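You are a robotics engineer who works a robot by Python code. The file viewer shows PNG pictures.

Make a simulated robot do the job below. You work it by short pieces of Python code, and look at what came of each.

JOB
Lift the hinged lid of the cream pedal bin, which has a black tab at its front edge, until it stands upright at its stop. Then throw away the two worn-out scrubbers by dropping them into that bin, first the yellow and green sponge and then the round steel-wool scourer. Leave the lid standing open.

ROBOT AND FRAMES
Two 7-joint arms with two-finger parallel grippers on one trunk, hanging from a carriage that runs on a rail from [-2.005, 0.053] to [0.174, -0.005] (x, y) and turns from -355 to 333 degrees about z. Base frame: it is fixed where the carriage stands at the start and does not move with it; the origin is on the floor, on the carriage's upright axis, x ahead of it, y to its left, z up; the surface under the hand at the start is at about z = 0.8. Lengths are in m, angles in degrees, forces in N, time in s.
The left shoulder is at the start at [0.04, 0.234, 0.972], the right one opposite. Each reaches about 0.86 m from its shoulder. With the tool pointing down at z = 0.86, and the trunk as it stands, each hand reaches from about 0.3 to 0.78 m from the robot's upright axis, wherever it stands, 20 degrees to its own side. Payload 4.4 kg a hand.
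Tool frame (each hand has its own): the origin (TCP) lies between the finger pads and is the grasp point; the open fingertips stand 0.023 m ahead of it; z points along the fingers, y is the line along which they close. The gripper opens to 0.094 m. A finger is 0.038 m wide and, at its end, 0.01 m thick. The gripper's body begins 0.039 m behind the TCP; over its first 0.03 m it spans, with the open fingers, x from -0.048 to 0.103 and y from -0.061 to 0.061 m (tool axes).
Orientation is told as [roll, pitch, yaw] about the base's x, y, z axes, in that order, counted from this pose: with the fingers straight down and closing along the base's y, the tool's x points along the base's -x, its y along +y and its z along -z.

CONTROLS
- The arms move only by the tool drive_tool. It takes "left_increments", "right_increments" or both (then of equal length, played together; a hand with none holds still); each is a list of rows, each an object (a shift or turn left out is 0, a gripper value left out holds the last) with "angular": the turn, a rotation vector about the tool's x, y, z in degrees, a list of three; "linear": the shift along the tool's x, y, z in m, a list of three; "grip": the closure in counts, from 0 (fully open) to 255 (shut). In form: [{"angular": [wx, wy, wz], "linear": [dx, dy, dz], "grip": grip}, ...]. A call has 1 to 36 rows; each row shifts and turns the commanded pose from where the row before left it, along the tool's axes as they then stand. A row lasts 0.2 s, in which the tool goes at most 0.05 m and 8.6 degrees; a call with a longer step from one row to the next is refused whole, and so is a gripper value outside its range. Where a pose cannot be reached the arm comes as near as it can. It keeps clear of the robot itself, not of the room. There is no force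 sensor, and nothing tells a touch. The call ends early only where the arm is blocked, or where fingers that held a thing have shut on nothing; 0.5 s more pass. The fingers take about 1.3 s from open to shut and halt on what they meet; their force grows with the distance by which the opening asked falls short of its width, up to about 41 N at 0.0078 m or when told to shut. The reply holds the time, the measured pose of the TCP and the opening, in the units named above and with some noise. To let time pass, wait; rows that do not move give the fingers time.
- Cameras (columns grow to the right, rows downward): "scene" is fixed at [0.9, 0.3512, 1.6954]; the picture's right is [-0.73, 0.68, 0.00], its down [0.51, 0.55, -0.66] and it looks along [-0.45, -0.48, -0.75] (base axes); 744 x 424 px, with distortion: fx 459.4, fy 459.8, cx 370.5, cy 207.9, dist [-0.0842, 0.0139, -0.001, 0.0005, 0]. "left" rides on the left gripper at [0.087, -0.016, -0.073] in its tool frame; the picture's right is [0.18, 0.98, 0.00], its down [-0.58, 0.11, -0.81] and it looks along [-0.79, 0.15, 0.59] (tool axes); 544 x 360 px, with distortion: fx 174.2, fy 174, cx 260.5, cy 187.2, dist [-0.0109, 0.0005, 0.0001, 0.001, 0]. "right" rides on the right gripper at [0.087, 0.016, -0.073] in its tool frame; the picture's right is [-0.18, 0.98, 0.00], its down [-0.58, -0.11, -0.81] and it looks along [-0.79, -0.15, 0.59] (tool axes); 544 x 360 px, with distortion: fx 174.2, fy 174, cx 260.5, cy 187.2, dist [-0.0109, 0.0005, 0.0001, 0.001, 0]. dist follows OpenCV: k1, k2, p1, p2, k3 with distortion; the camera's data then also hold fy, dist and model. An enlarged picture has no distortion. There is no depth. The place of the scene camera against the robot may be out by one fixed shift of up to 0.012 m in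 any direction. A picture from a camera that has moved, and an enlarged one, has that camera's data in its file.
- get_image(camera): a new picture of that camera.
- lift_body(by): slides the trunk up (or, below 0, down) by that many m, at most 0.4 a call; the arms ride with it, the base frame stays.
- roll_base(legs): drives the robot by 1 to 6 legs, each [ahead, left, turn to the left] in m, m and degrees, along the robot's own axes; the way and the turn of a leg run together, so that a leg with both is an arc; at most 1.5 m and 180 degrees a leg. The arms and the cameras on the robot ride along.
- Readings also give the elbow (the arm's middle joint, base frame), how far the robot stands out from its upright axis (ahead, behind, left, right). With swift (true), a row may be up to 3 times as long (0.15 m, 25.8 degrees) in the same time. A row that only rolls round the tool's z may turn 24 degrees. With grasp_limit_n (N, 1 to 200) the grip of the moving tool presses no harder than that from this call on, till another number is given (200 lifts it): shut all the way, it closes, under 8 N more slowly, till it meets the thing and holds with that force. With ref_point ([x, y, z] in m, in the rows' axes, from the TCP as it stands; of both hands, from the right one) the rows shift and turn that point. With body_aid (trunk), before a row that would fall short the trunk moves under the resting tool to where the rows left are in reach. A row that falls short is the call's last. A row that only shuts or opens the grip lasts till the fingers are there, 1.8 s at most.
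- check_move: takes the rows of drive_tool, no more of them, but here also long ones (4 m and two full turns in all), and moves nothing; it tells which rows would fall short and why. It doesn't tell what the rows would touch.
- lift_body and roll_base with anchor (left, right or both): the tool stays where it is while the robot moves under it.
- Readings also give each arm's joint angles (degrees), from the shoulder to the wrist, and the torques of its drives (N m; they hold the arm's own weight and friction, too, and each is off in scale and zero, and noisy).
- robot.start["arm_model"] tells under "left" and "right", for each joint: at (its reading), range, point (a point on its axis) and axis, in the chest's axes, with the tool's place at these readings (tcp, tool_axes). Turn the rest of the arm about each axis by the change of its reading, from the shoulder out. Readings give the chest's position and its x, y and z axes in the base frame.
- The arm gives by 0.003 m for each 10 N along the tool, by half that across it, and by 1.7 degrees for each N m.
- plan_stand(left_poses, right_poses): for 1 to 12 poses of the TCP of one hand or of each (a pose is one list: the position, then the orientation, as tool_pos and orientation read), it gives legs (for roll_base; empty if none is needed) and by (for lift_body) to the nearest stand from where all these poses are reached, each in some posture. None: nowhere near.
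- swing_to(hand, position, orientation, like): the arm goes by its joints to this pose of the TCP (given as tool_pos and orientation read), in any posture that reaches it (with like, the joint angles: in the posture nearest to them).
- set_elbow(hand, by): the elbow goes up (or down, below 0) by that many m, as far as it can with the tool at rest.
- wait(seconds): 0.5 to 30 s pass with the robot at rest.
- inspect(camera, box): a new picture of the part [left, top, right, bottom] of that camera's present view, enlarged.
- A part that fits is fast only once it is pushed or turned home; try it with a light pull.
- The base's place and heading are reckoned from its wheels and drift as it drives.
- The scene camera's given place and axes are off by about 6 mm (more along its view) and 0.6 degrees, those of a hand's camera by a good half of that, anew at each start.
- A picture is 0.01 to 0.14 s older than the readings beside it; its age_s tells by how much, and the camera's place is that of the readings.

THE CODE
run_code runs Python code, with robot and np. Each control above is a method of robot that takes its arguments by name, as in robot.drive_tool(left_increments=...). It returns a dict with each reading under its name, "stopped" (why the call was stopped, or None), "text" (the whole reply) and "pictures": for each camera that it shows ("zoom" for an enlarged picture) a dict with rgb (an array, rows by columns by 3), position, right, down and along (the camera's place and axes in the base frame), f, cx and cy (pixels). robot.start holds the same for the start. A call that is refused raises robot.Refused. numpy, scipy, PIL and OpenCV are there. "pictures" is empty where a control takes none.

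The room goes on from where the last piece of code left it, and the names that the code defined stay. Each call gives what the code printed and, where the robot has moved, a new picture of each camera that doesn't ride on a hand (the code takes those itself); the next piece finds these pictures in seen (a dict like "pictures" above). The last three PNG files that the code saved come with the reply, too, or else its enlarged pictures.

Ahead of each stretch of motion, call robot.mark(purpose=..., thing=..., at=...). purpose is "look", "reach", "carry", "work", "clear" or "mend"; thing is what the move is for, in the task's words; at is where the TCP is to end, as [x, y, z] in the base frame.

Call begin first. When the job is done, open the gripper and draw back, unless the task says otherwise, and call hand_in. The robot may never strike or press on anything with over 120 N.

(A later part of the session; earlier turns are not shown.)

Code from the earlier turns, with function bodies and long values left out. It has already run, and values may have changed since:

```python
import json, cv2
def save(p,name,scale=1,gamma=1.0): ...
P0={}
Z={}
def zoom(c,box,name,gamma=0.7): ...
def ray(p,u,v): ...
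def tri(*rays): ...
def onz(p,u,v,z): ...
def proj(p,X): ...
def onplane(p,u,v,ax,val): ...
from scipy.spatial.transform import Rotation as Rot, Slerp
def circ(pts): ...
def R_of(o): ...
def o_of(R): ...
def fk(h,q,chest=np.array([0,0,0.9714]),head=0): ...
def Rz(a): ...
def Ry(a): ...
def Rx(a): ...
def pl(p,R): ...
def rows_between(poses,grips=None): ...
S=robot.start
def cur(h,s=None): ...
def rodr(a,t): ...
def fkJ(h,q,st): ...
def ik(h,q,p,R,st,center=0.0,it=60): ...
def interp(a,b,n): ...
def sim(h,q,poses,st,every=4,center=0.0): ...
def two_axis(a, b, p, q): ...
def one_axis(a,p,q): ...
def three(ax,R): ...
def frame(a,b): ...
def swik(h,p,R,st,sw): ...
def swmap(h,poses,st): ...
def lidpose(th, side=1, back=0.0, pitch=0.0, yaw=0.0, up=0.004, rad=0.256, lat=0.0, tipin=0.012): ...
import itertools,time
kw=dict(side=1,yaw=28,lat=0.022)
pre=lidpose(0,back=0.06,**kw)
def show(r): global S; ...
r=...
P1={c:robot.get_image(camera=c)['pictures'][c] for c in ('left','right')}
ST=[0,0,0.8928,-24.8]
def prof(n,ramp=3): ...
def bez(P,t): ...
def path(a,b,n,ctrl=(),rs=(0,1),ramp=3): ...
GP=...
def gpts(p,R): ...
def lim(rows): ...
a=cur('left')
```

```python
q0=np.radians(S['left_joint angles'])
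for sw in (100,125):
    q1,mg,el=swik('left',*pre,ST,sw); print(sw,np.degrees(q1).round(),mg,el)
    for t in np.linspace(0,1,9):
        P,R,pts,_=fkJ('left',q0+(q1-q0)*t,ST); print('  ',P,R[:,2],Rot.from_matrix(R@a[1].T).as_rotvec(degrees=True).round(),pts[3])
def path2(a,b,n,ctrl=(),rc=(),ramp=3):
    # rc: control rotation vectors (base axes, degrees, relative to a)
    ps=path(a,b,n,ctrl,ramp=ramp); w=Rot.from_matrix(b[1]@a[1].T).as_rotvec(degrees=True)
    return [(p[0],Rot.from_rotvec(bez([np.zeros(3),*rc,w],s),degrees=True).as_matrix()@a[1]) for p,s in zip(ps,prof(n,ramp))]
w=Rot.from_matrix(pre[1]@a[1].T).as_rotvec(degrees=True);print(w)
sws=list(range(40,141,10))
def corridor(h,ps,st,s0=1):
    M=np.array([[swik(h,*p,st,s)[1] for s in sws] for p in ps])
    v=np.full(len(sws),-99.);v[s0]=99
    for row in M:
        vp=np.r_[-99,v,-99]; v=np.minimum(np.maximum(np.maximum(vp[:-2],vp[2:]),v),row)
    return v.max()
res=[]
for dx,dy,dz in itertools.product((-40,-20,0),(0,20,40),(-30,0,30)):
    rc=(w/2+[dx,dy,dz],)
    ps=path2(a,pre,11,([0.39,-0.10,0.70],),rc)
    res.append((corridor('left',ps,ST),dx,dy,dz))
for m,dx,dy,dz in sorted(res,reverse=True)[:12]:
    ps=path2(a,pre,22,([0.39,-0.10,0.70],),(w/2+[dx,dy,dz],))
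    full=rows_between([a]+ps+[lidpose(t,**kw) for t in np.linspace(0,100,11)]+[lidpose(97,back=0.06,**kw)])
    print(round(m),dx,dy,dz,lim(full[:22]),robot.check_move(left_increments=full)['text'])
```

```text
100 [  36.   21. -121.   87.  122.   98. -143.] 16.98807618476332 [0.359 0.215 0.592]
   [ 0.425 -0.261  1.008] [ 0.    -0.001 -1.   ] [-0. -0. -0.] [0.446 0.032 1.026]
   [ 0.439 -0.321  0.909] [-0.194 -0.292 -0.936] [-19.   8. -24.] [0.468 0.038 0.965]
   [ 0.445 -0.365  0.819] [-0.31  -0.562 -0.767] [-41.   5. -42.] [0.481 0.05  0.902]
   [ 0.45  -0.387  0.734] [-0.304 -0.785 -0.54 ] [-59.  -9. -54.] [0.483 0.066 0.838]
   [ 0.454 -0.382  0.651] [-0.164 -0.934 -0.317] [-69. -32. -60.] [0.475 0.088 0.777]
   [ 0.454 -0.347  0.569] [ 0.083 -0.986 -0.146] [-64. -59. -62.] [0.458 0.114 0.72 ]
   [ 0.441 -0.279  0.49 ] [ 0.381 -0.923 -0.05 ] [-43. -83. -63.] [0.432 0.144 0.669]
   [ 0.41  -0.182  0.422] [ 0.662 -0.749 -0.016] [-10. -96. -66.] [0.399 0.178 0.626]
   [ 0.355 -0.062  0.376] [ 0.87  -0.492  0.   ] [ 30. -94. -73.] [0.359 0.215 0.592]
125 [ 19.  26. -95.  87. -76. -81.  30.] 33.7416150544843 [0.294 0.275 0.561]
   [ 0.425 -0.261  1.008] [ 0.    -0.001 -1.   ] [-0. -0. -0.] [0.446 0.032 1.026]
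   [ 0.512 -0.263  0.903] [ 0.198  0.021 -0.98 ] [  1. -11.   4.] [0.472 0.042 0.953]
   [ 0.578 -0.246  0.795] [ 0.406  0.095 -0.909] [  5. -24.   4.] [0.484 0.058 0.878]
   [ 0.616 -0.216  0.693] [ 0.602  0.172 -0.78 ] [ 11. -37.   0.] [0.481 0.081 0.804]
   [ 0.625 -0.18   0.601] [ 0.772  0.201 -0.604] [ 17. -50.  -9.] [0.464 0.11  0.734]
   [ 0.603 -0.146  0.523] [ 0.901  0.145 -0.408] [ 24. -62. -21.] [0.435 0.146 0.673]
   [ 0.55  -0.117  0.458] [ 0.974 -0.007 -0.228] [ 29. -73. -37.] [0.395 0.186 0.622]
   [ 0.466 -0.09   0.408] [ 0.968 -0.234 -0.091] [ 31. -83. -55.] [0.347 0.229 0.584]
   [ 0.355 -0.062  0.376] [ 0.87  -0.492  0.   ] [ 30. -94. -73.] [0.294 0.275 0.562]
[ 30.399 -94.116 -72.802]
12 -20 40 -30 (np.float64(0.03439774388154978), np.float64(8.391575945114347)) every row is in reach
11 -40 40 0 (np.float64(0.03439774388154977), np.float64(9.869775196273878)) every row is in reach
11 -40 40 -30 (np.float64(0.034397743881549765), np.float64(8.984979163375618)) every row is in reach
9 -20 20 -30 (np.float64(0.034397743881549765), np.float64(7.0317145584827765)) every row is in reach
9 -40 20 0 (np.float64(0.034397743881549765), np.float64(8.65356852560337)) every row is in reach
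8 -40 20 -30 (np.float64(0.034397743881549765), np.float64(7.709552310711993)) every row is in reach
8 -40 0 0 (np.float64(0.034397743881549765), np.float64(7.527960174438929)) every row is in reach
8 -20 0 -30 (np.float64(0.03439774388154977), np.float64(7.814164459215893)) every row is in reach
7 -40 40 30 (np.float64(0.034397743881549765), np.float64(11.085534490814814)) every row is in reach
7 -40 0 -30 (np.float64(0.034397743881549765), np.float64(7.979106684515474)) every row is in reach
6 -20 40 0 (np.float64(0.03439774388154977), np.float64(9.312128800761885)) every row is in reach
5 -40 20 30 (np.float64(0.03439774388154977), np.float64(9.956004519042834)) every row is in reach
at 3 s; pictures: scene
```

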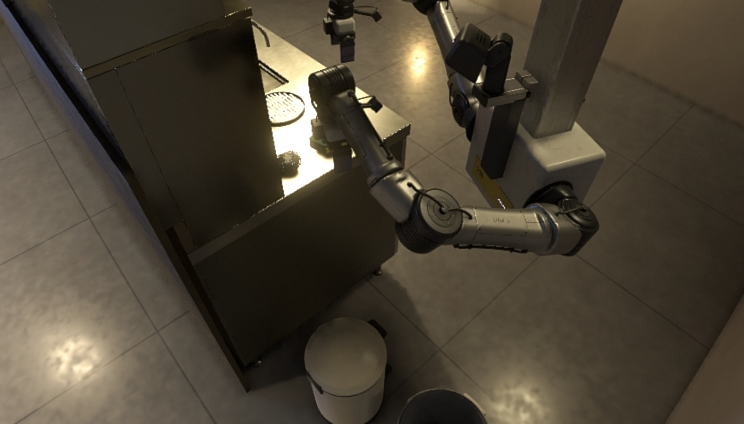

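```python
def G(gap): return int(round(np.clip(255*(1-gap/0.094),0,255)))
ps=path2(a,pre,24,([0.39,-0.10,0.70],),(w/2+[-20,30,-30],))
rows=rows_between([a]+ps,[G(g) for g in np.interp(np.arange(24),[6,16],[0.094,0.04])])
full=rows_between([a]+ps+[lidpose(t,**kw) for t in np.linspace(0,100,11)])
chk=robot.check_move(left_increments=full)['text']; miny=min(gpts(*p)[:,1].min() for p in ps)
print(chk,lim(rows),miny)
if chk.startswith('every') and miny>-0.36:
    r=robot.drive_tool(left_increments=rows); show(r)
    print('target',pre[0],o_of(pre[1]))
    P2=robot.get_image(camera='left')['pictures']['left']; save(P2,'left.png',2,0.7)
    print(proj(P2,[[0.41,-0.119,0.376],[0.43,-0.08,0.376],[0.43,-0.155,0.376]]))
    zoom('scene',[330,280,450,380],'sbin2',0.55)
```

```text
every row is in reach (np.float64(0.031187418341383773), np.float64(7.036936260982057)) -0.33271693515291856
stopped None
time_s 8.5
left_tool_pos [0.355, -0.0627, 0.3761]
left_orientation [89.9, 0.0, -119.4]
left_finger_gap 0.0406
left_joint angles [46.7, 12.6, -140.3, 87.2, -41.2, -109.8, 47.1]
left_elbow [0.389, 0.1474, 0.6221]
right_tool_pos [0.133, -0.5761, 1.0197]
right_orientation [-0.1, 0.0, -24.6]
right_finger_gap 0.0941
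right_joint angles [3.8, 121.6, 17.2, 101.7, 125.9, -101.6, 19.2]
right_elbow [-0.1774, -0.5201, 1.0964]
robot x, y, heading [0.0012, 0.0003, -24.8]
chest position [0.0, -0.0001, 0.8928]
target [ 0.355 -0.062  0.376] [  90.     0.  -119.5]
[[255.371 133.074]
 [264.026  90.511]
 [253.128 129.82 ]]
sbin2 (423, 744, 3) {'position': array([0.9  , 0.351, 1.695]), 'right': array([-0.729,  0.685,  0.   ]), 'down': array([ 0.512,  0.545, -0.664]), 'along': array([-0.454, -0.484, -0.748]), 'f': 1899.4, 'cx': 290.2, 'cy': -298.6, 'age_s': 0.023}
at 9 s; pictures: scene, left.png, sbin2.png
```

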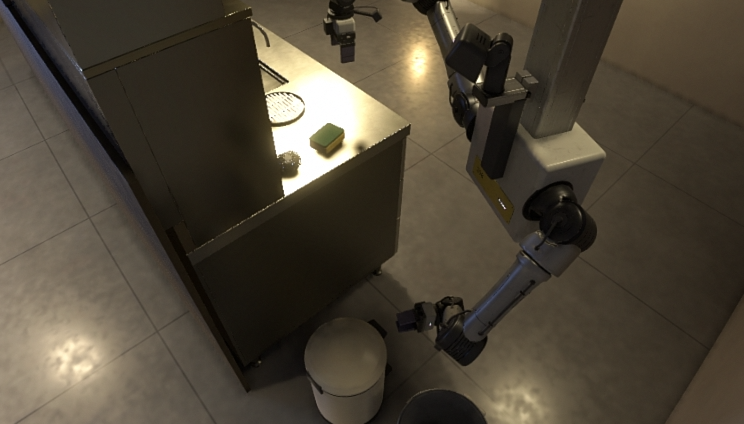

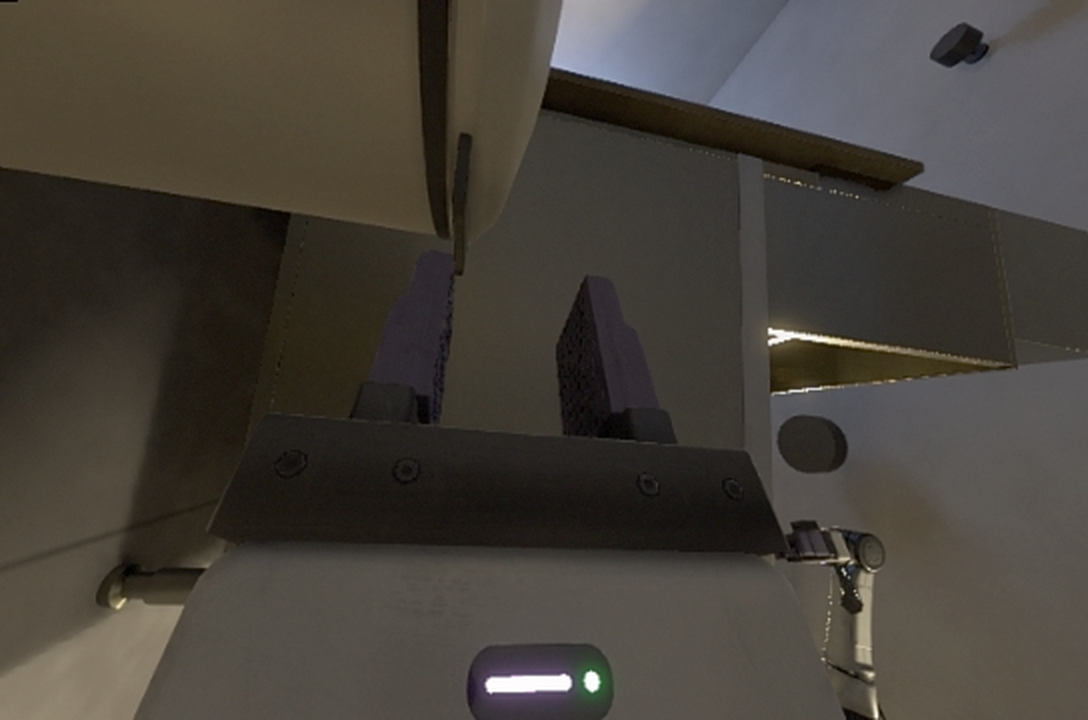

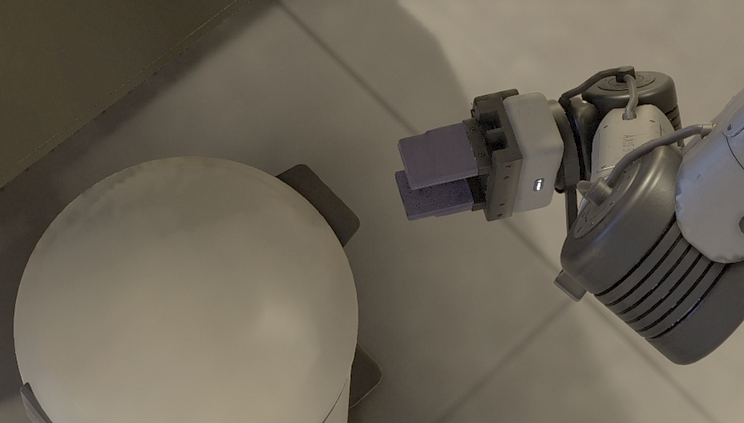

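```python
zoom('left',[195,55,275,145],'ltab',0.5)
zoom('left',[190,110,350,225],'lfing',0.5)
zoom('scene',[360,300,425,342],'sfing',0.5)
```

```text
ltab (358, 544, 3) {'position': array([0.333, 0.051, 0.361]), 'right': array([0.093, 0.161, 0.983]), 'down': array([-0.988, -0.109,  0.112]), 'along': array([ 0.125, -0.981,  0.148]), 'f': 684.2, 'cx': 373.4, 'cy': 524.2, 'age_s': 0.032}
lfing (358, 544, 3) {'position': array([0.333, 0.051, 0.361]), 'right': array([0.093, 0.161, 0.983]), 'down': array([-0.988, -0.109,  0.112]), 'along': array([ 0.125, -0.981,  0.148]), 'f': 540.0, 'cx': 242.6, 'cy': 240.5, 'age_s': 0.032}
sfing (423, 744, 3) {'position': array([0.9  , 0.351, 1.695]), 'right': array([-0.729,  0.685,  0.   ]), 'down': array([ 0.512,  0.545, -0.664]), 'along': array([-0.454, -0.484, -0.748]), 'f': 4541.7, 'cx': 152.3, 'cy': -913.1, 'age_s': 0.023}
at 9 s; pictures: ltab.png, lfing.png, sfing.png
```

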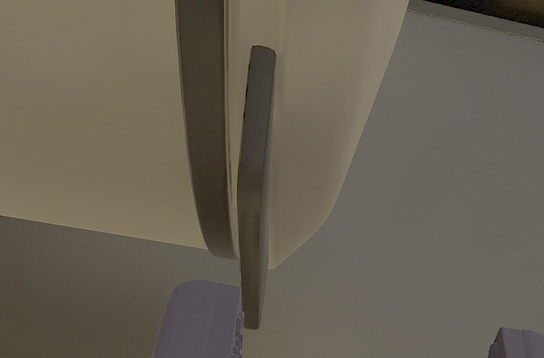

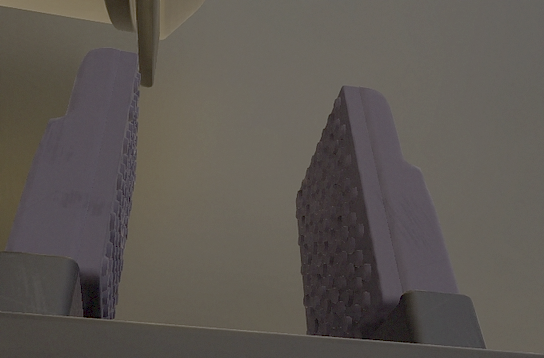

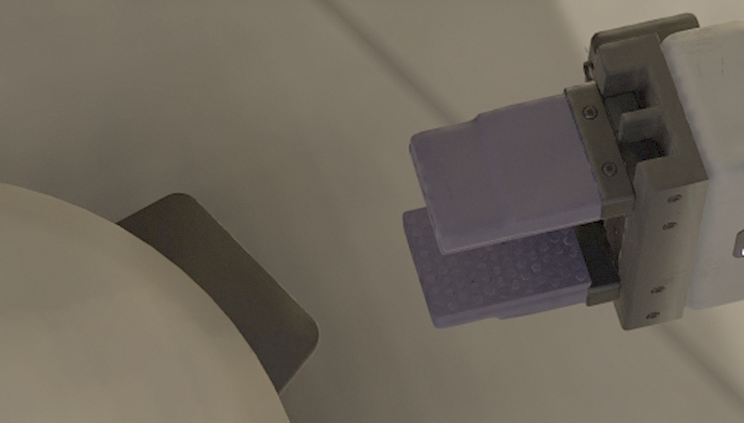

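```python
np.set_printoptions(precision=4)
p,R=cur('left'); g=S['left_finger_gap']/2
print('tool y',R[:,1])
tips={'low near':p+R@[0.019,-g,0.023],'low far':p+R@[-0.019,-g,0.023],'up near':p+R@[0.019,g,0.023],'up far':p+R@[-0.019,g,0.023]}
for k,v in tips.items(): print(k,v,'hand',proj(Z['lfing'],v),'scene',proj(Z['sfing'],v))
zl=tips['low near'][2]
e1=tips['low near']-onz(Z['sfing'],434,325,zl); e2=tips['low far']-onz(Z['sfing'],400,212,zl); e3=tips['up near']-onz(Z['sfing'],442,256,tips['up near'][2])
print('scene corr',e1,e2,e3); SC=(e1+e2+e3)/3
print('root +y',tri(ray(Z['sfing'],278,392),ray(Z['ltab'],275,49)))
print('corner -y',tri(ray(Z['sfing'],189,194),ray(Z['ltab'],258,329)))
for z in (0.36,0.364):
    print(z,'tab',[onz(Z['stab'],u,v,z)+SC for u,v in [(251,163),(327,121),(491,287),(437,357)]])
    print('   lid',circ([onz(Z['sbin'],u,v,z)+SC for u,v in [(221,195),(232,140),(280,85),(360,58),(430,74),(483,129),(496,190),(480,250),(430,303),(355,324),(300,314)]]))
    print('   left',circ([onz(Z['lbin'],u,v,z) for u,v in [(83,20),(95,130),(150,235),(205,282),(290,303),(350,280),(410,208),(436,100),(425,5)]]))
    print('   left2',circ([onz(Z['lbin2'],u,v,z) for u,v in [(194,1),(148,60),(123,140),(122,210),(150,283),(228,324),(298,309),(370,237),(415,140),(419,70),(397,2)]]))
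for z in (0.362,0.368):
    print(z,'hinge top L',[onz(Z['lhinge'],u,v,z) for u,v in [(147,207),(378,264)]],'L2',[onz(Z['lbin2'],u,v,z) for u,v in [(228,331),(299,314)]],'S',[onz(Z['shinge'],u,v,z)+SC for u,v in [(170,136),(302,298)]])
for u,v in [(251,46),(275,49),(224,48),(178,48)]: print('at y=-0.083',onplane(Z['ltab'],u,v,1,-0.083))
for u,v in [(238,190),(262,190)]: print('at y=-0.087',onplane(Z['ltab'],u,v,1,-0.087))
for u,v in [(243,327),(258,329)]: print('at y=-0.15',onplane(Z['ltab'],u,v,1,-0.15))
for u,v in [(205,246),(233,260),(272,268)]: print('silh y=-0.16',onplane(Z['ltab'],u,v,1,-0.16),ray(Z['ltab'],u,v)[1])
```

```text
tool y [ 0.0015 -0.0009  1.    ]
low near [ 0.3843 -0.0574  0.3558] hand [[157.2864  51.2817]] scene [[456.4337 360.2544]]
low far [ 0.3657 -0.0905  0.3558] hand [[148.5483 175.2065]] scene [[423.0786 252.9252]]
up near [ 0.3844 -0.0575  0.3964] hand [[344.3128  81.5357]] scene [[462.7941 300.6873]]
up far [ 0.3657 -0.0906  0.3964] hand [[297.8585 194.2246]] scene [[428.6203 192.0961]]
scene corr [ 0.0034  0.0132 -0.    ] [ 0.0049  0.0152 -0.    ] [ 0.0061  0.0148 -0.    ]
root +y (array([ 0.4388, -0.0828,  0.3545]), [0.0079, 0.0079])
corner -y (array([ 0.4105, -0.1552,  0.353 ]), [0.0055, 0.0055])
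0.36 tab [array([ 0.4369, -0.1495,  0.36  ]), array([ 0.4123, -0.1443,  0.36  ]), array([ 0.414 , -0.0763,  0.36  ]), array([ 0.4394, -0.0717,  0.36  ])]
   lid (array([ 0.5586, -0.1137,  0.1266]), np.float64(0.0008))
   left (array([ 0.5545, -0.1248,  0.1252]), np.float64(0.0007))
   left2 (array([ 0.5487, -0.1236,  0.1239]), np.float64(0.0033))
0.364 tab [array([ 0.4384, -0.148 ,  0.364 ]), array([ 0.4138, -0.1428,  0.364 ]), array([ 0.4155, -0.075 ,  0.364 ]), array([ 0.4408, -0.0704,  0.364 ])]
   lid (array([ 0.5597, -0.1122,  0.1262]), np.float64(0.0008))
   left (array([ 0.5537, -0.1246,  0.1246]), np.float64(0.0008))
   left2 (array([ 0.5475, -0.1242,  0.1233]), np.float64(0.0033))
0.362 hinge top L [array([ 0.6785, -0.1623,  0.362 ]), array([ 0.6804, -0.0928,  0.362 ])] L2 [array([ 0.6731, -0.161 ,  0.362 ]), array([ 0.6742, -0.0912,  0.362 ])] S [array([ 0.6816, -0.1518,  0.362 ]), array([ 0.6831, -0.083 ,  0.362 ])]
0.368 hinge top L [array([ 0.6765, -0.1616,  0.368 ]), array([ 0.6784, -0.0927,  0.368 ])] L2 [array([ 0.6703, -0.1617,  0.368 ]), array([ 0.6714, -0.0925,  0.368 ])] S [array([ 0.6826, -0.1495,  0.368 ]), array([ 0.6841, -0.081 ,  0.368 ])]
at y=-0.083 [ 0.4478 -0.083   0.3458]
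at y=-0.083 [ 0.4483 -0.083   0.3507]
at y=-0.083 [ 0.4461 -0.083   0.3404]
at y=-0.083 [ 0.4439 -0.083   0.3313]
at y=-0.087 [ 0.4179 -0.087   0.3464]
at y=-0.087 [ 0.4189 -0.087   0.3513]
at y=-0.15 [ 0.4136 -0.15    0.3463]
at y=-0.15 [ 0.4137 -0.15    0.3508]
silh y=-0.16 [ 0.4421 -0.16    0.3309] [ 0.4548 -0.8817 -0.1254]
silh y=-0.16 [ 0.439 -0.16   0.34 ] [ 0.4463 -0.8905 -0.0883]
silh y=-0.16 [ 0.4385 -0.16    0.3524] [ 0.4461 -0.8942 -0.0362]
at 9 s; pictures: none, as the robot has not moved
```

```python
H=np.array([0.678,-0.120,0.348]); YAW=-1.5
kw=dict(side=1,yaw=28,lat=0.017,rad=0.257,tipin=0.0,up=0.003)
CMD={'left':pre}
g0=lidpose(0,**kw); print(g0[0])
ps=path(pre,g0,6,(lidpose(0,back=0.04,**kw)[0],),ramp=2)
rows=rows_between([pre]+ps)+[{'grip':G(0.013)}]
full=rows_between([pre]+ps+[lidpose(t,**kw) for t in np.linspace(5,100,20)]+[lidpose(97,back=0.06,**kw)])
chk=robot.check_move(left_increments=full)['text'];print(chk)
if chk.startswith('every'):
    robot.mark(purpose='reach',thing='black tab of the pedal bin lid',at=[float(v) for v in g0[0]])
    r=robot.drive_tool(left_increments=rows); show(r); CMD['left']=g0
    P3=robot.get_image(camera='left')['pictures']['left']; save(P3,'left.png',2,0.7)
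    zoom('left',[205,70,325,220],'lg0',0.5)
    zoom('scene',[350,300,425,350],'sg0',0.5)
```

```text
[ 0.4015 -0.085   0.351 ]
every row is in reach
stopped None
time_s 11.0
left_tool_pos [0.4027, -0.0837, 0.3519]
left_orientation [89.9, -0.1, -119.3]
left_finger_gap 0.0124
left_joint angles [40.1, 16.6, -125.1, 76.4, -50.7, -94.3, 45.2]
left_elbow [0.3717, 0.179, 0.6011]
right_tool_pos [0.133, -0.5763, 1.0195]
right_orientation [-0.1, 0.0, -24.6]
right_finger_gap 0.0941
right_joint angles [3.8, 121.6, 17.1, 101.7, 125.9, -101.6, 19.2]
right_elbow [-0.1774, -0.5201, 1.0964]
robot x, y, heading [0.0012, 0.0003, -24.8]
chest position [0.0, -0.0003, 0.8928]
lg0 (358, 544, 3) {'position': array([0.3802, 0.0272, 0.3362]), 'right': array([0.0942, 0.1594, 0.9827]), 'down': array([-0.9874, -0.1112,  0.1127]), 'along': array([ 0.1273, -0.981 ,  0.1469]), 'f': 413.4, 'cx': 261.4, 'cy': 280.3, 'age_s': 0.027}
sg0 (423, 744, 3) {'position': array([0.9   , 0.3512, 1.6954]), 'right': array([-0.7288,  0.6847,  0.    ]), 'down': array([ 0.5122,  0.5452, -0.6636]), 'along': array([-0.4544, -0.4836, -0.7481]), 'f': 3808.7, 'cx': 229.7, 'cy': -765.7, 'age_s': 0.05}
at 11 s; pictures: scene, left.png, lg0.png, sg0.png
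```

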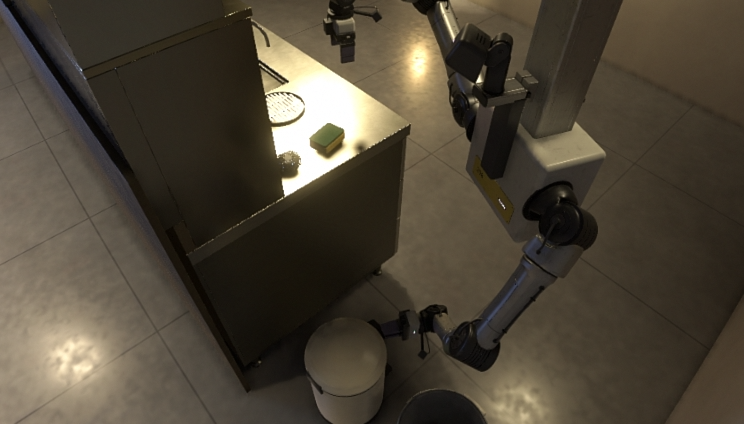

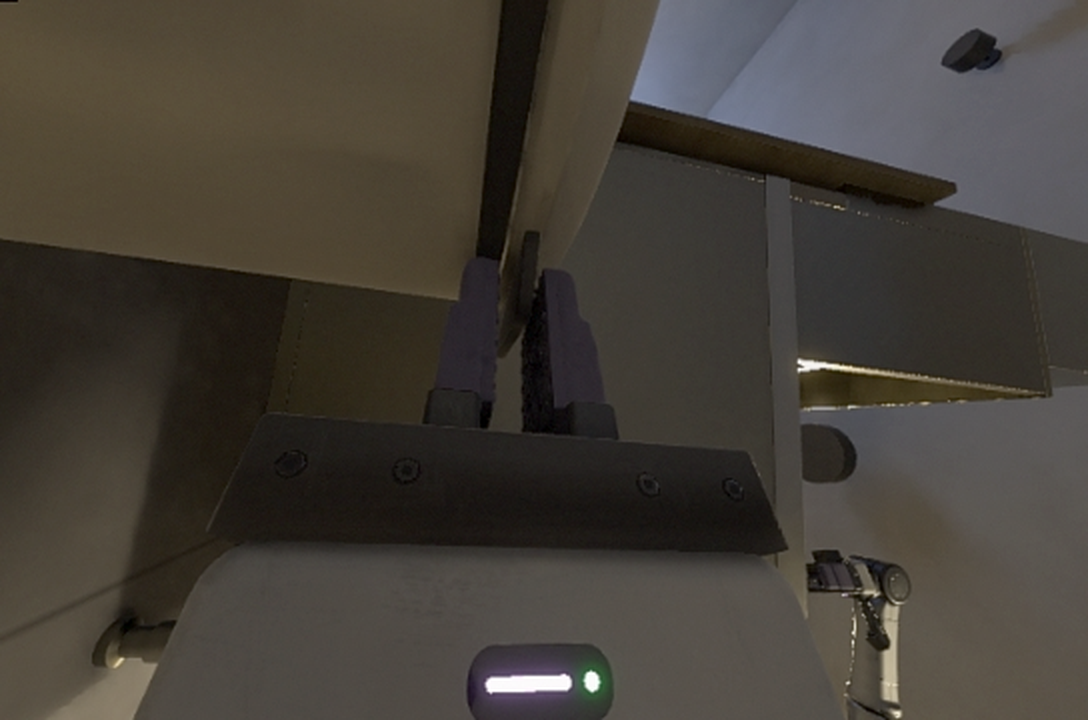

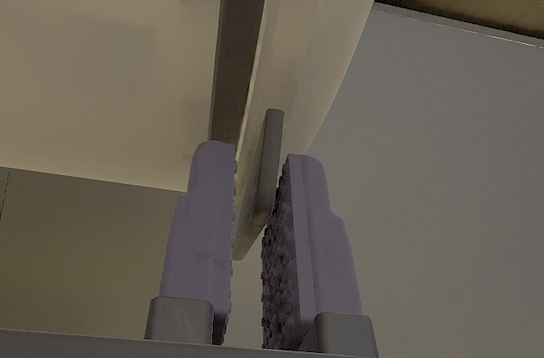

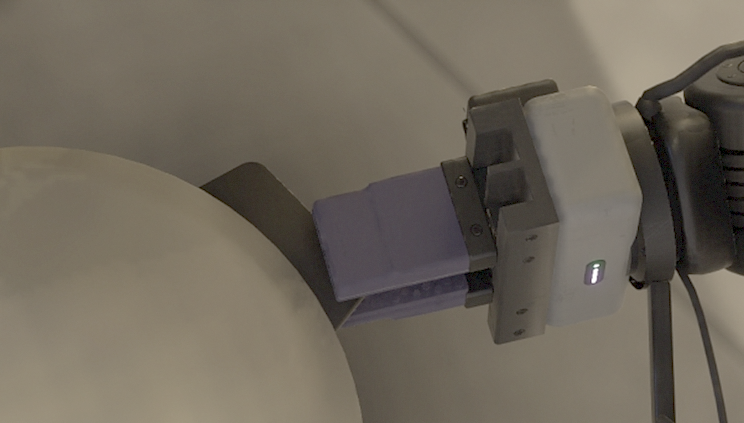

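```python
def arc(t0,t1,n,ramp=2): return [lidpose(t0+(t1-t0)*s,**kw) for s in prof(n,ramp)]
ps=arc(0,50,11)
robot.mark(purpose='work',thing='hinged lid of the pedal bin',at=[float(v) for v in ps[-1][0]])
r=robot.drive_tool(left_increments=rows_between([CMD['left']]+ps)); show(r); CMD['left']=ps[-1]; print(ps[-1][0],o_of(ps[-1][1]))
P4=robot.get_image(camera='left')['pictures']['left']; save(P4,'left.png',2,0.7)
zoom('left',[205,70,325,220],'lg1',0.5)
zoom('scene',[260,270,440,424],'sg1',0.5)
```

```text
stopped None
time_s 13.7
left_tool_pos [0.5017, -0.0854, 0.563]
left_orientation [43.8, -21.1, -110.6]
left_finger_gap 0.0125
left_joint angles [69.8, 42.8, -105.8, 119.6, 10.9, -61.6, 26.7]
left_elbow [0.482, 0.2921, 0.7794]
right_tool_pos [0.133, -0.5762, 1.0194]
right_orientation [-0.1, 0.0, -24.6]
right_finger_gap 0.0941
right_joint angles [3.8, 121.6, 17.1, 101.9, 125.9, -101.5, 19.3]
right_elbow [-0.1774, -0.5201, 1.0964]
robot x, y, heading [0.0012, 0.0003, -24.8]
chest position [-0.0008, -0.0006, 0.8924]
[ 0.5028 -0.0876  0.5624] [  43.5414  -21.0778 -110.3692]
lg1 (358, 544, 3) {'position': array([0.4753, 0.0273, 0.5718]), 'right': array([0.8114, 0.1399, 0.5676]), 'down': array([-0.5551, -0.12  ,  0.823 ]), 'along': array([ 0.1832, -0.9828, -0.0197]), 'f': 413.4, 'cx': 261.4, 'cy': 280.3, 'age_s': 0.038}
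sg1 (423, 744, 3) {'position': array([0.9   , 0.3512, 1.6954]), 'right': array([-0.7288,  0.6847,  0.    ]), 'down': array([ 0.5122,  0.5452, -0.6636]), 'along': array([-0.4544, -0.4836, -0.7481]), 'f': 1220.3, 'cx': 428.2, 'cy': -165.3, 'age_s': 0.028}
at 14 s; pictures: scene, left.png, lg1.png, sg1.png
```

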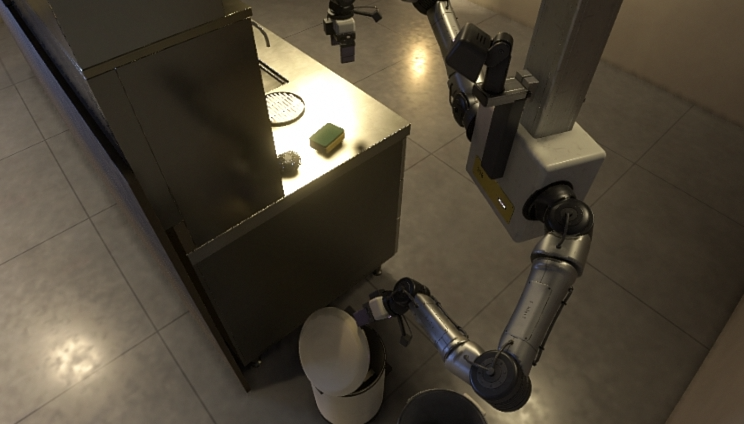

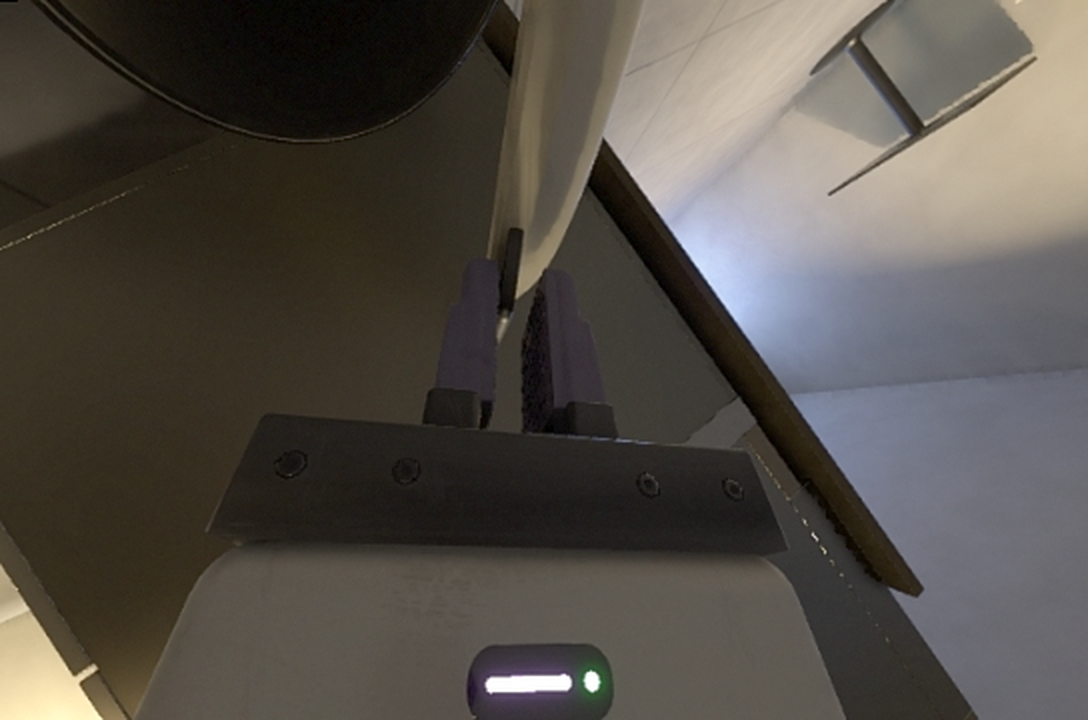

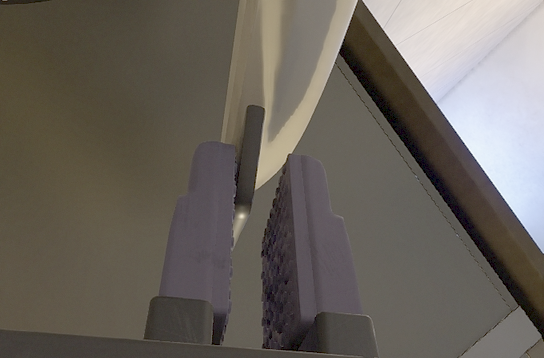

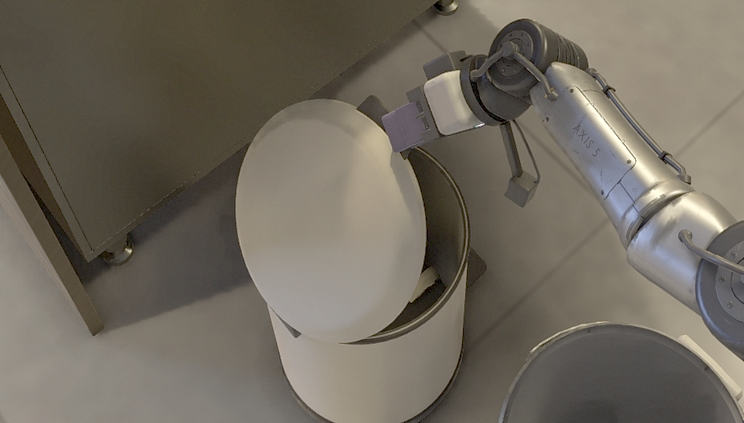

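```python
ps=arc(50,90,10)
robot.mark(purpose='work',thing='hinged lid of the pedal bin',at=[float(v) for v in ps[-1][0]])
r=robot.drive_tool(left_increments=rows_between([CMD['left']]+ps)); show(r); CMD['left']=ps[-1]; print(ps[-1][0],o_of(ps[-1][1]))
P5=robot.get_image(camera='left')['pictures']['left']; save(P5,'left.png',2,0.7)
zoom('left',[205,70,325,220],'lg2',0.5)
zoom('scene',[260,270,440,424],'sg2',0.5)
```

```text
stopped None
time_s 16.0
left_tool_pos [0.6816, -0.0915, 0.6262]
left_orientation [-0.3, -28.2, -91.3]
left_finger_gap 0.0124
left_joint angles [83.8, 36.9, -99.9, 72.9, 106.9, -52.3, -38.2]
left_elbow [0.5055, 0.2456, 0.8488]
right_tool_pos [0.1332, -0.5765, 1.0196]
right_orientation [-0.1, 0.0, -24.6]
right_finger_gap 0.0941
right_joint angles [3.7, 121.8, 17.3, 101.4, 126.1, -101.7, 19.1]
right_elbow [-0.1801, -0.5199, 1.0979]
robot x, y, heading [0.0012, 0.0003, -24.8]
chest position [-0.0002, 0.0009, 0.889]
[ 0.6817 -0.0923  0.6253] [  0.  -28.  -91.5]
lg2 (358, 544, 3) {'position': array([0.6646, 0.0201, 0.6503]), 'right': array([ 0.9865,  0.1362, -0.0912]), 'down': array([ 0.1098, -0.1358,  0.9847]), 'along': array([ 0.1217, -0.9813, -0.1489]), 'f': 413.4, 'cx': 261.4, 'cy': 280.3, 'age_s': 0.049}
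sg2 (423, 744, 3) {'position': array([0.9   , 0.3512, 1.6954]), 'right': array([-0.7288,  0.6847,  0.    ]), 'down': array([ 0.5122,  0.5452, -0.6636]), 'along': array([-0.4544, -0.4836, -0.7481]), 'f': 1220.3, 'cx': 428.2, 'cy': -165.3, 'age_s': 0.039}
at 16 s; pictures: scene, left.png, lg2.png, sg2.png
```

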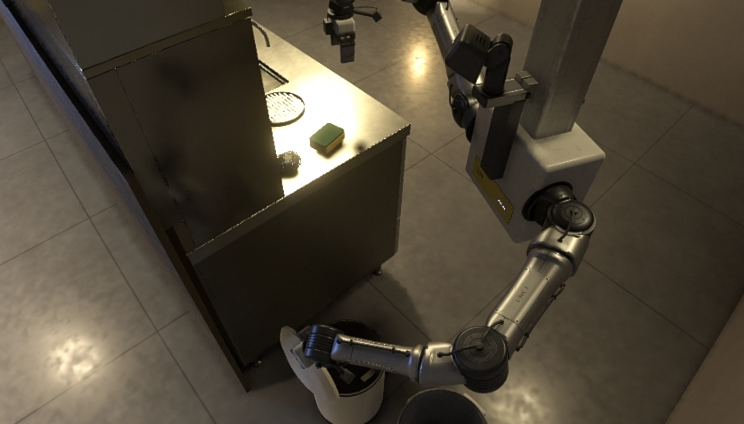

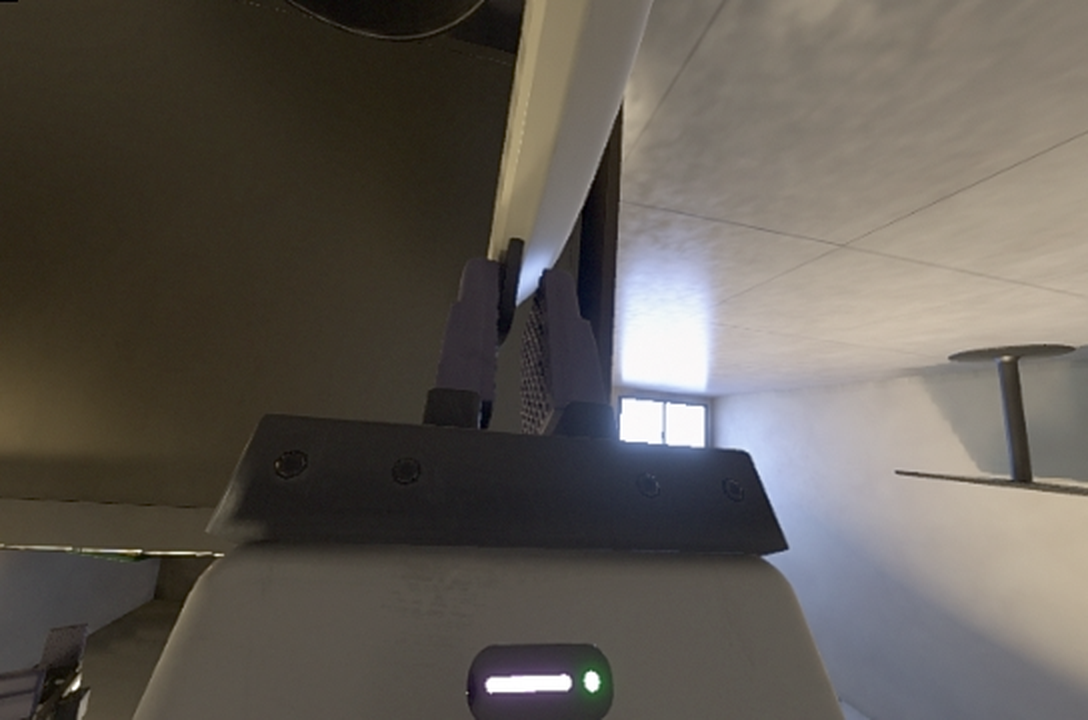

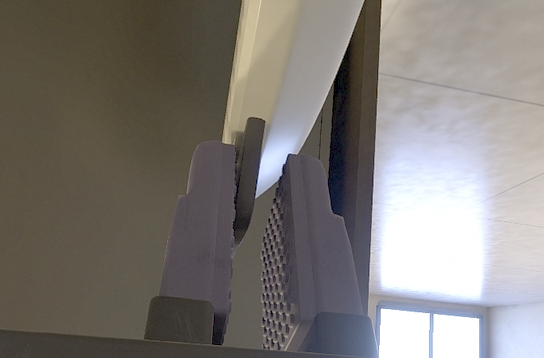

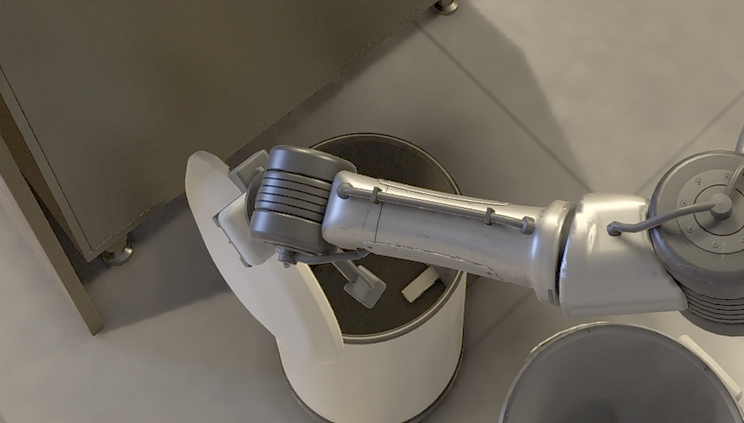

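```python
def binview():
    a=robot.inspect(camera='scene',box=[300,310,400,424])['pictures']['zoom']
    return a
B0=binview()
def shift(A,B,box):
    x0,y0,x1,y1=box
    f=lambda p:cv2.GaussianBlur(cv2.cvtColor(p['rgb'],cv2.COLOR_RGB2GRAY).astype(np.float32),(0,0),1.0)[y0:y1,x0:x1].copy()
    try:
        cc,W=cv2.findTransformECC(f(A),f(B),np.eye(2,3,dtype=np.float32),cv2.MOTION_TRANSLATION); return round(cc,3),W[:,2]
    except Exception as e: return 'fail'
def step(t0,t1,r0,r1,n=3):
    ps=[lidpose(t0+(t1-t0)*s,**{**kw,'rad':r0+(r1-r0)*s}) for s in prof(n,1)]
    robot.mark(purpose='work',thing='hinged lid of the pedal bin',at=[float(v) for v in ps[-1][0]])
    r=robot.drive_tool(left_increments=rows_between([CMD['left']]+ps)); show(r); CMD['left']=ps[-1]
step(90,94,0.257,0.258)
B1=binview()
save(np.hstack([B0['rgb'][:,150:600],B1['rgb'][:,150:600]]),'cmp.png',1.5,0.5)
print(shift(B0,B1,(330,20,480,70)),shift(B0,B1,(250,280,500,420)))
zoom('left',[205,70,325,220],'lg3',0.5)
```

```text
stopped None
time_s 17.2
left_tool_pos [0.7005, -0.093, 0.6259]
left_orientation [-4.7, -28.0, -89.4]
left_finger_gap 0.0124
left_joint angles [82.2, 33.6, -97.0, 63.6, 112.0, -57.9, -44.4]
left_elbow [0.5099, 0.227, 0.8428]
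right_tool_pos [0.133, -0.5763, 1.0195]
right_orientation [-0.1, 0.0, -24.6]
right_finger_gap 0.0941
right_joint angles [3.7, 121.8, 17.3, 101.4, 126.1, -101.7, 19.1]
right_elbow [-0.1801, -0.5199, 1.0979]
robot x, y, heading [0.0012, 0.0003, -24.8]
chest position [-0.0003, 0.0012, 0.889]
(0.999, array([0.0264, 0.0012], dtype=float32)) (0.908, array([-0.743 ,  0.4384], dtype=float32))
lg3 (358, 544, 3) {'position': array([0.687 , 0.0188, 0.6495]), 'right': array([ 0.9784,  0.1368, -0.155 ]), 'down': array([ 0.1737, -0.137 ,  0.9752]), 'along': array([ 0.1121, -0.9811, -0.1578]), 'f': 413.4, 'cx': 261.4, 'cy': 280.3, 'age_s': 0.03}
at 17 s; pictures: scene, cmp.png, lg3.png
```

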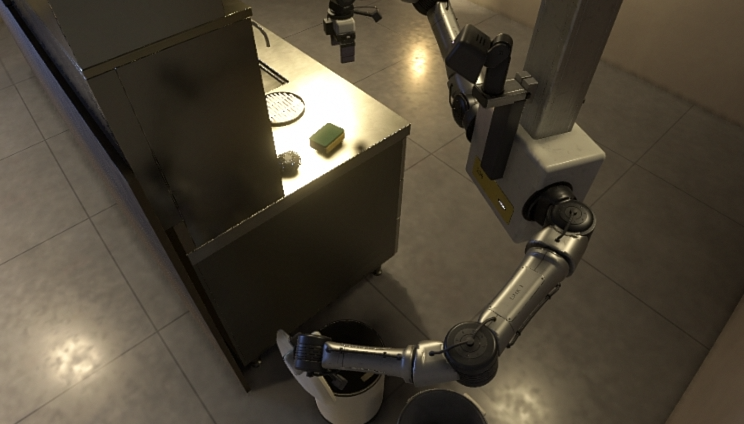

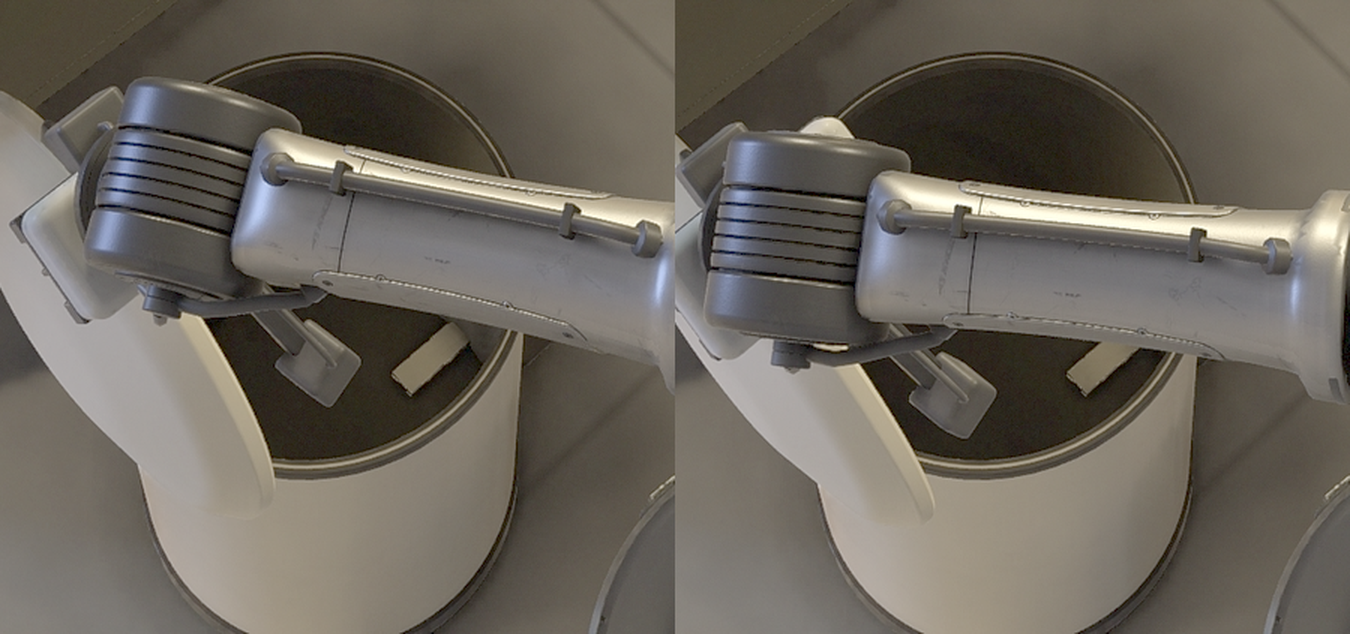

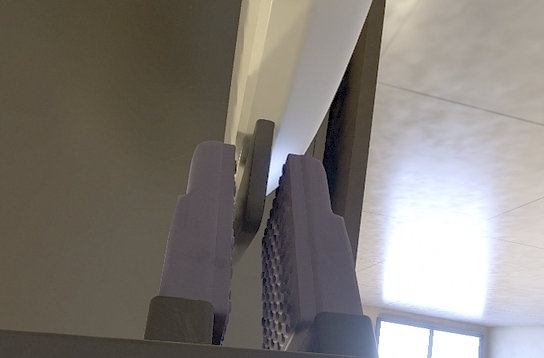

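```python
zoom('left',[205,70,325,220],'lg4',0.5)
```

```text
lg4 (358, 544, 3) {'position': array([0.687 , 0.0188, 0.6495]), 'right': array([ 0.9784,  0.1368, -0.155 ]), 'down': array([ 0.1737, -0.137 ,  0.9752]), 'along': array([ 0.1121, -0.9811, -0.1578]), 'f': 413.4, 'cx': 261.4, 'cy': 280.3, 'age_s': 0.03}
at 17 s; pictures: lg4.png
```

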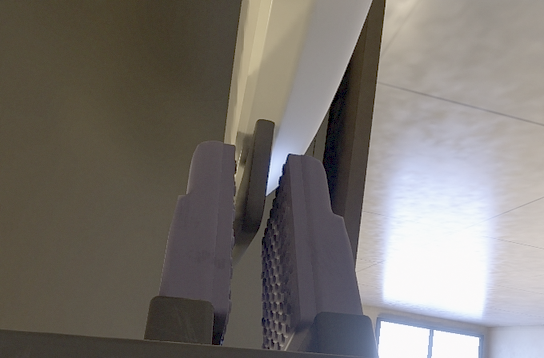

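```python
step(94,97,0.258,0.2585)
B2=binview()
save(np.hstack([B1['rgb'][:,100:550],B2['rgb'][:,100:550]]),'cmp.png',1.5,0.5)
print(shift(B0,B2,(330,20,480,70)))
zoom('left',[205,70,325,220],'lg5',0.5)
```

```text
stopped None
time_s 18.2
left_tool_pos [0.712, -0.0928, 0.6248]
left_orientation [-8.2, -27.6, -88.1]
left_finger_gap 0.0131
left_joint angles [81.4, 30.8, -95.2, 55.8, 115.3, -63.0, -48.8]
left_elbow [0.5053, 0.2078, 0.836]
right_tool_pos [0.1318, -0.5763, 1.0191]
right_orientation [-0.1, 0.0, -24.6]
right_finger_gap 0.0941
right_joint angles [3.7, 121.8, 17.3, 101.5, 126.1, -101.7, 19.1]
right_elbow [-0.1801, -0.5199, 1.0979]
robot x, y, heading [0.0011, 0.0003, -24.8]
chest position [-0.0005, 0.0001, 0.8886]
(0.992, array([0.4265, 1.9836], dtype=float32))
lg5 (358, 544, 3) {'position': array([0.6996, 0.0194, 0.6502]), 'right': array([ 0.9688,  0.1329, -0.2093]), 'down': array([ 0.2278, -0.144 ,  0.963 ]), 'along': array([ 0.098 , -0.9806, -0.1698]), 'f': 413.4, 'cx': 261.4, 'cy': 280.3, 'age_s': 0.028}
at 18 s; pictures: scene, cmp.png, lg5.png
```

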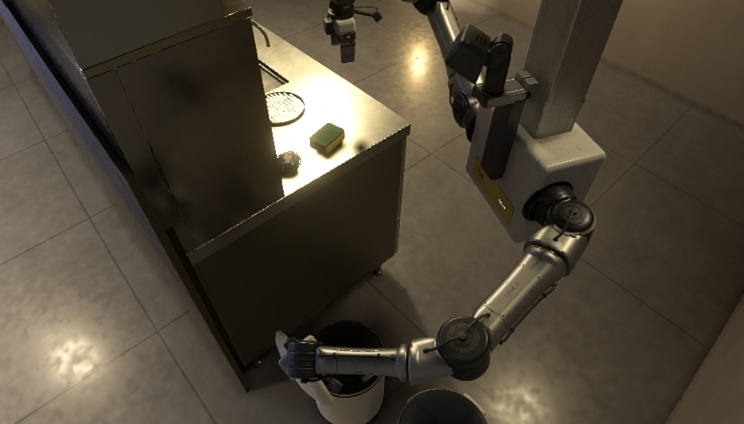

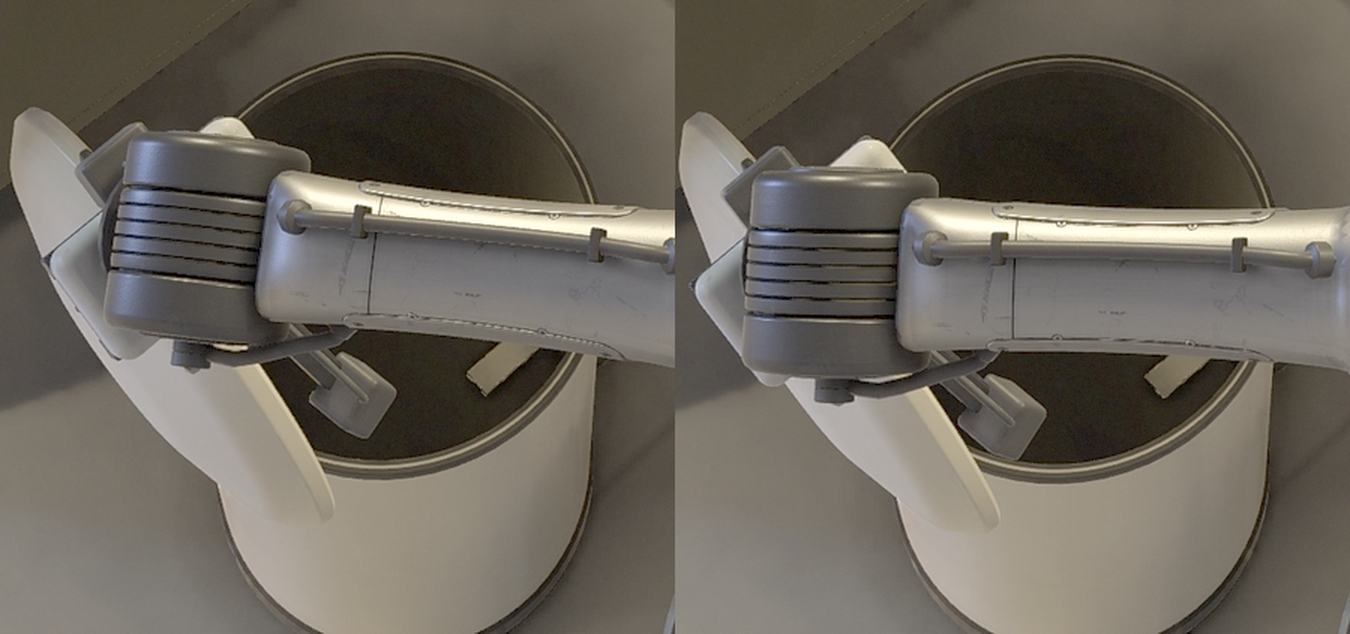

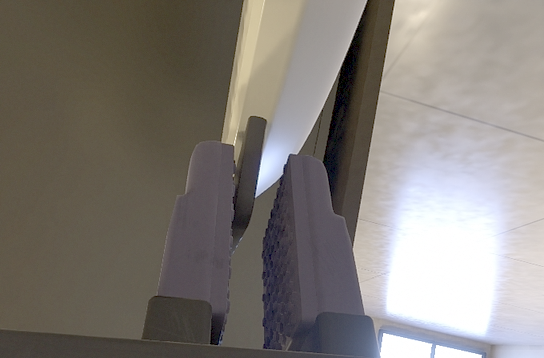

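```python
print('sponge corner',tri(ray(Z['rscr'],313,36),ray(Z['rsponge'],406,241)))
print('with left',tri(ray(Z['rscr'],196,99),ray(P1['left'],24,40)))
print('scourer top',tri(ray(Z['rscr'],279,272),ray(Z['lscour'],264,217)),tri(ray(Z['scr'],260,244),ray(Z['rscr'],279,272),ray(Z['lscour'],264,217)))
print('panel foot',tri(ray(Z['rpanel'],275,55),ray(P1['right'],417,160),ray(P1['left'],197,129.5)))
for z in (0.835,0.84,0.845):
    c=np.array([onz(Z['rsponge'],u,v,z) for u,v in [(149,190),(316,68),(406,241),(250,332)]])
    print(z,c.tolist(),c.mean(0))
    print('   scourer',onz(Z['rscr'],279,272,z),onz(Z['lscour'],264,217,z))
for z in (0.80,0.81):
    print(z,'sponge foot',[onz(Z['rsponge'],u,v,z) for u,v in [(135,161),(290,41)]])
for z in (0.82,0.83):
    print(z,'scourer outline',circ([onz(Z['rscr'],u,v,z) for u,v in [(222,255),(243,210),(275,197),(318,212),(334,250),(315,297),(275,319),(237,296)]]))
zoom('scene',[270,105,370,190],'scr2',1.0)
zoom('scene',[310,10,390,80],'srh',0.8)
p,R=cur('right'); print([proj(Z['srh'],p+R@[x,y,0.023]) for x in(-0.019,0.019) for y in (-0.047,0.047,0.057)])
```

```text
sponge corner (array([ 0.3275, -0.4434,  0.8301]), [0.0009, 0.0009])
with left (array([ 0.3315, -0.5008,  0.8432]), [0.005, 0.005])
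scourer top (array([ 0.4187, -0.4755,  0.8465]), [0.0039, 0.0039]) (array([ 0.421 , -0.4792,  0.8465]), [0.0069, 0.0036, 0.0066])
panel foot (array([ 0.498 , -0.3946,  0.8109]), [0.0058, 0.003, 0.0037])
0.835 [[0.2403, -0.525, 0.835], [0.2299, -0.4652, 0.835], [0.3228, -0.4458, 0.835], [0.3361, -0.5089, 0.835]] [ 0.2823 -0.4862  0.835 ]
   scourer [ 0.4281 -0.477   0.835 ] [ 0.4185 -0.485   0.835 ]
0.84 [[0.2368, -0.525, 0.84], [0.2266, -0.4664, 0.84], [0.3178, -0.4473, 0.84], [0.3308, -0.5092, 0.84]] [ 0.278 -0.487  0.84 ]
   scourer [ 0.4258 -0.4766  0.84  ] [ 0.4168 -0.48    0.84  ]
0.845 [[0.2334, -0.525, 0.845], [0.2234, -0.4676, 0.845], [0.3127, -0.4488, 0.845], [0.3255, -0.5095, 0.845]] [ 0.2737 -0.4877  0.845 ]
   scourer [ 0.4236 -0.4762  0.845 ] [ 0.4151 -0.4749  0.845 ]
0.8 sponge foot [array([ 0.2482, -0.5256,  0.8   ]), array([ 0.2369, -0.4635,  0.8   ])]
0.81 sponge foot [array([ 0.2419, -0.5256,  0.81  ]), array([ 0.231 , -0.4656,  0.81  ])]
0.82 scourer outline (array([ 0.4283, -0.4777,  0.0367]), np.float64(0.0022))
0.83 scourer outline (array([ 0.424 , -0.477 ,  0.0356]), np.float64(0.0022))
scr2 (423, 744, 3) {'position': array([0.9   , 0.3512, 1.6954]), 'right': array([-0.7288,  0.6847,  0.    ]), 'down': array([ 0.5122,  0.5452, -0.6636]), 'along': array([-0.4544, -0.4836, -0.7481]), 'f': 2270.9, 'cx': 623.6, 'cy': 511.8, 'age_s': 0.018}
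srh (423, 744, 3) {'position': array([0.9   , 0.3512, 1.6954]), 'right': array([-0.7288,  0.6847,  0.    ]), 'down': array([ 0.5122,  0.5452, -0.6636]), 'along': array([-0.4544, -0.4836, -0.7481]), 'f': 2686.8, 'cx': 494.2, 'cy': 1175.0, 'age_s': 0.018}
[array([[278.2289, 249.0529]]), array([[330.9522, 345.9394]]), array([[336.8468, 356.7716]]), array([[350.9565, 236.5575]]), array([[406.6643, 332.2728]]), array([[412.8907, 342.9709]])]
at 18 s; pictures: scr2.png, srh.png
```

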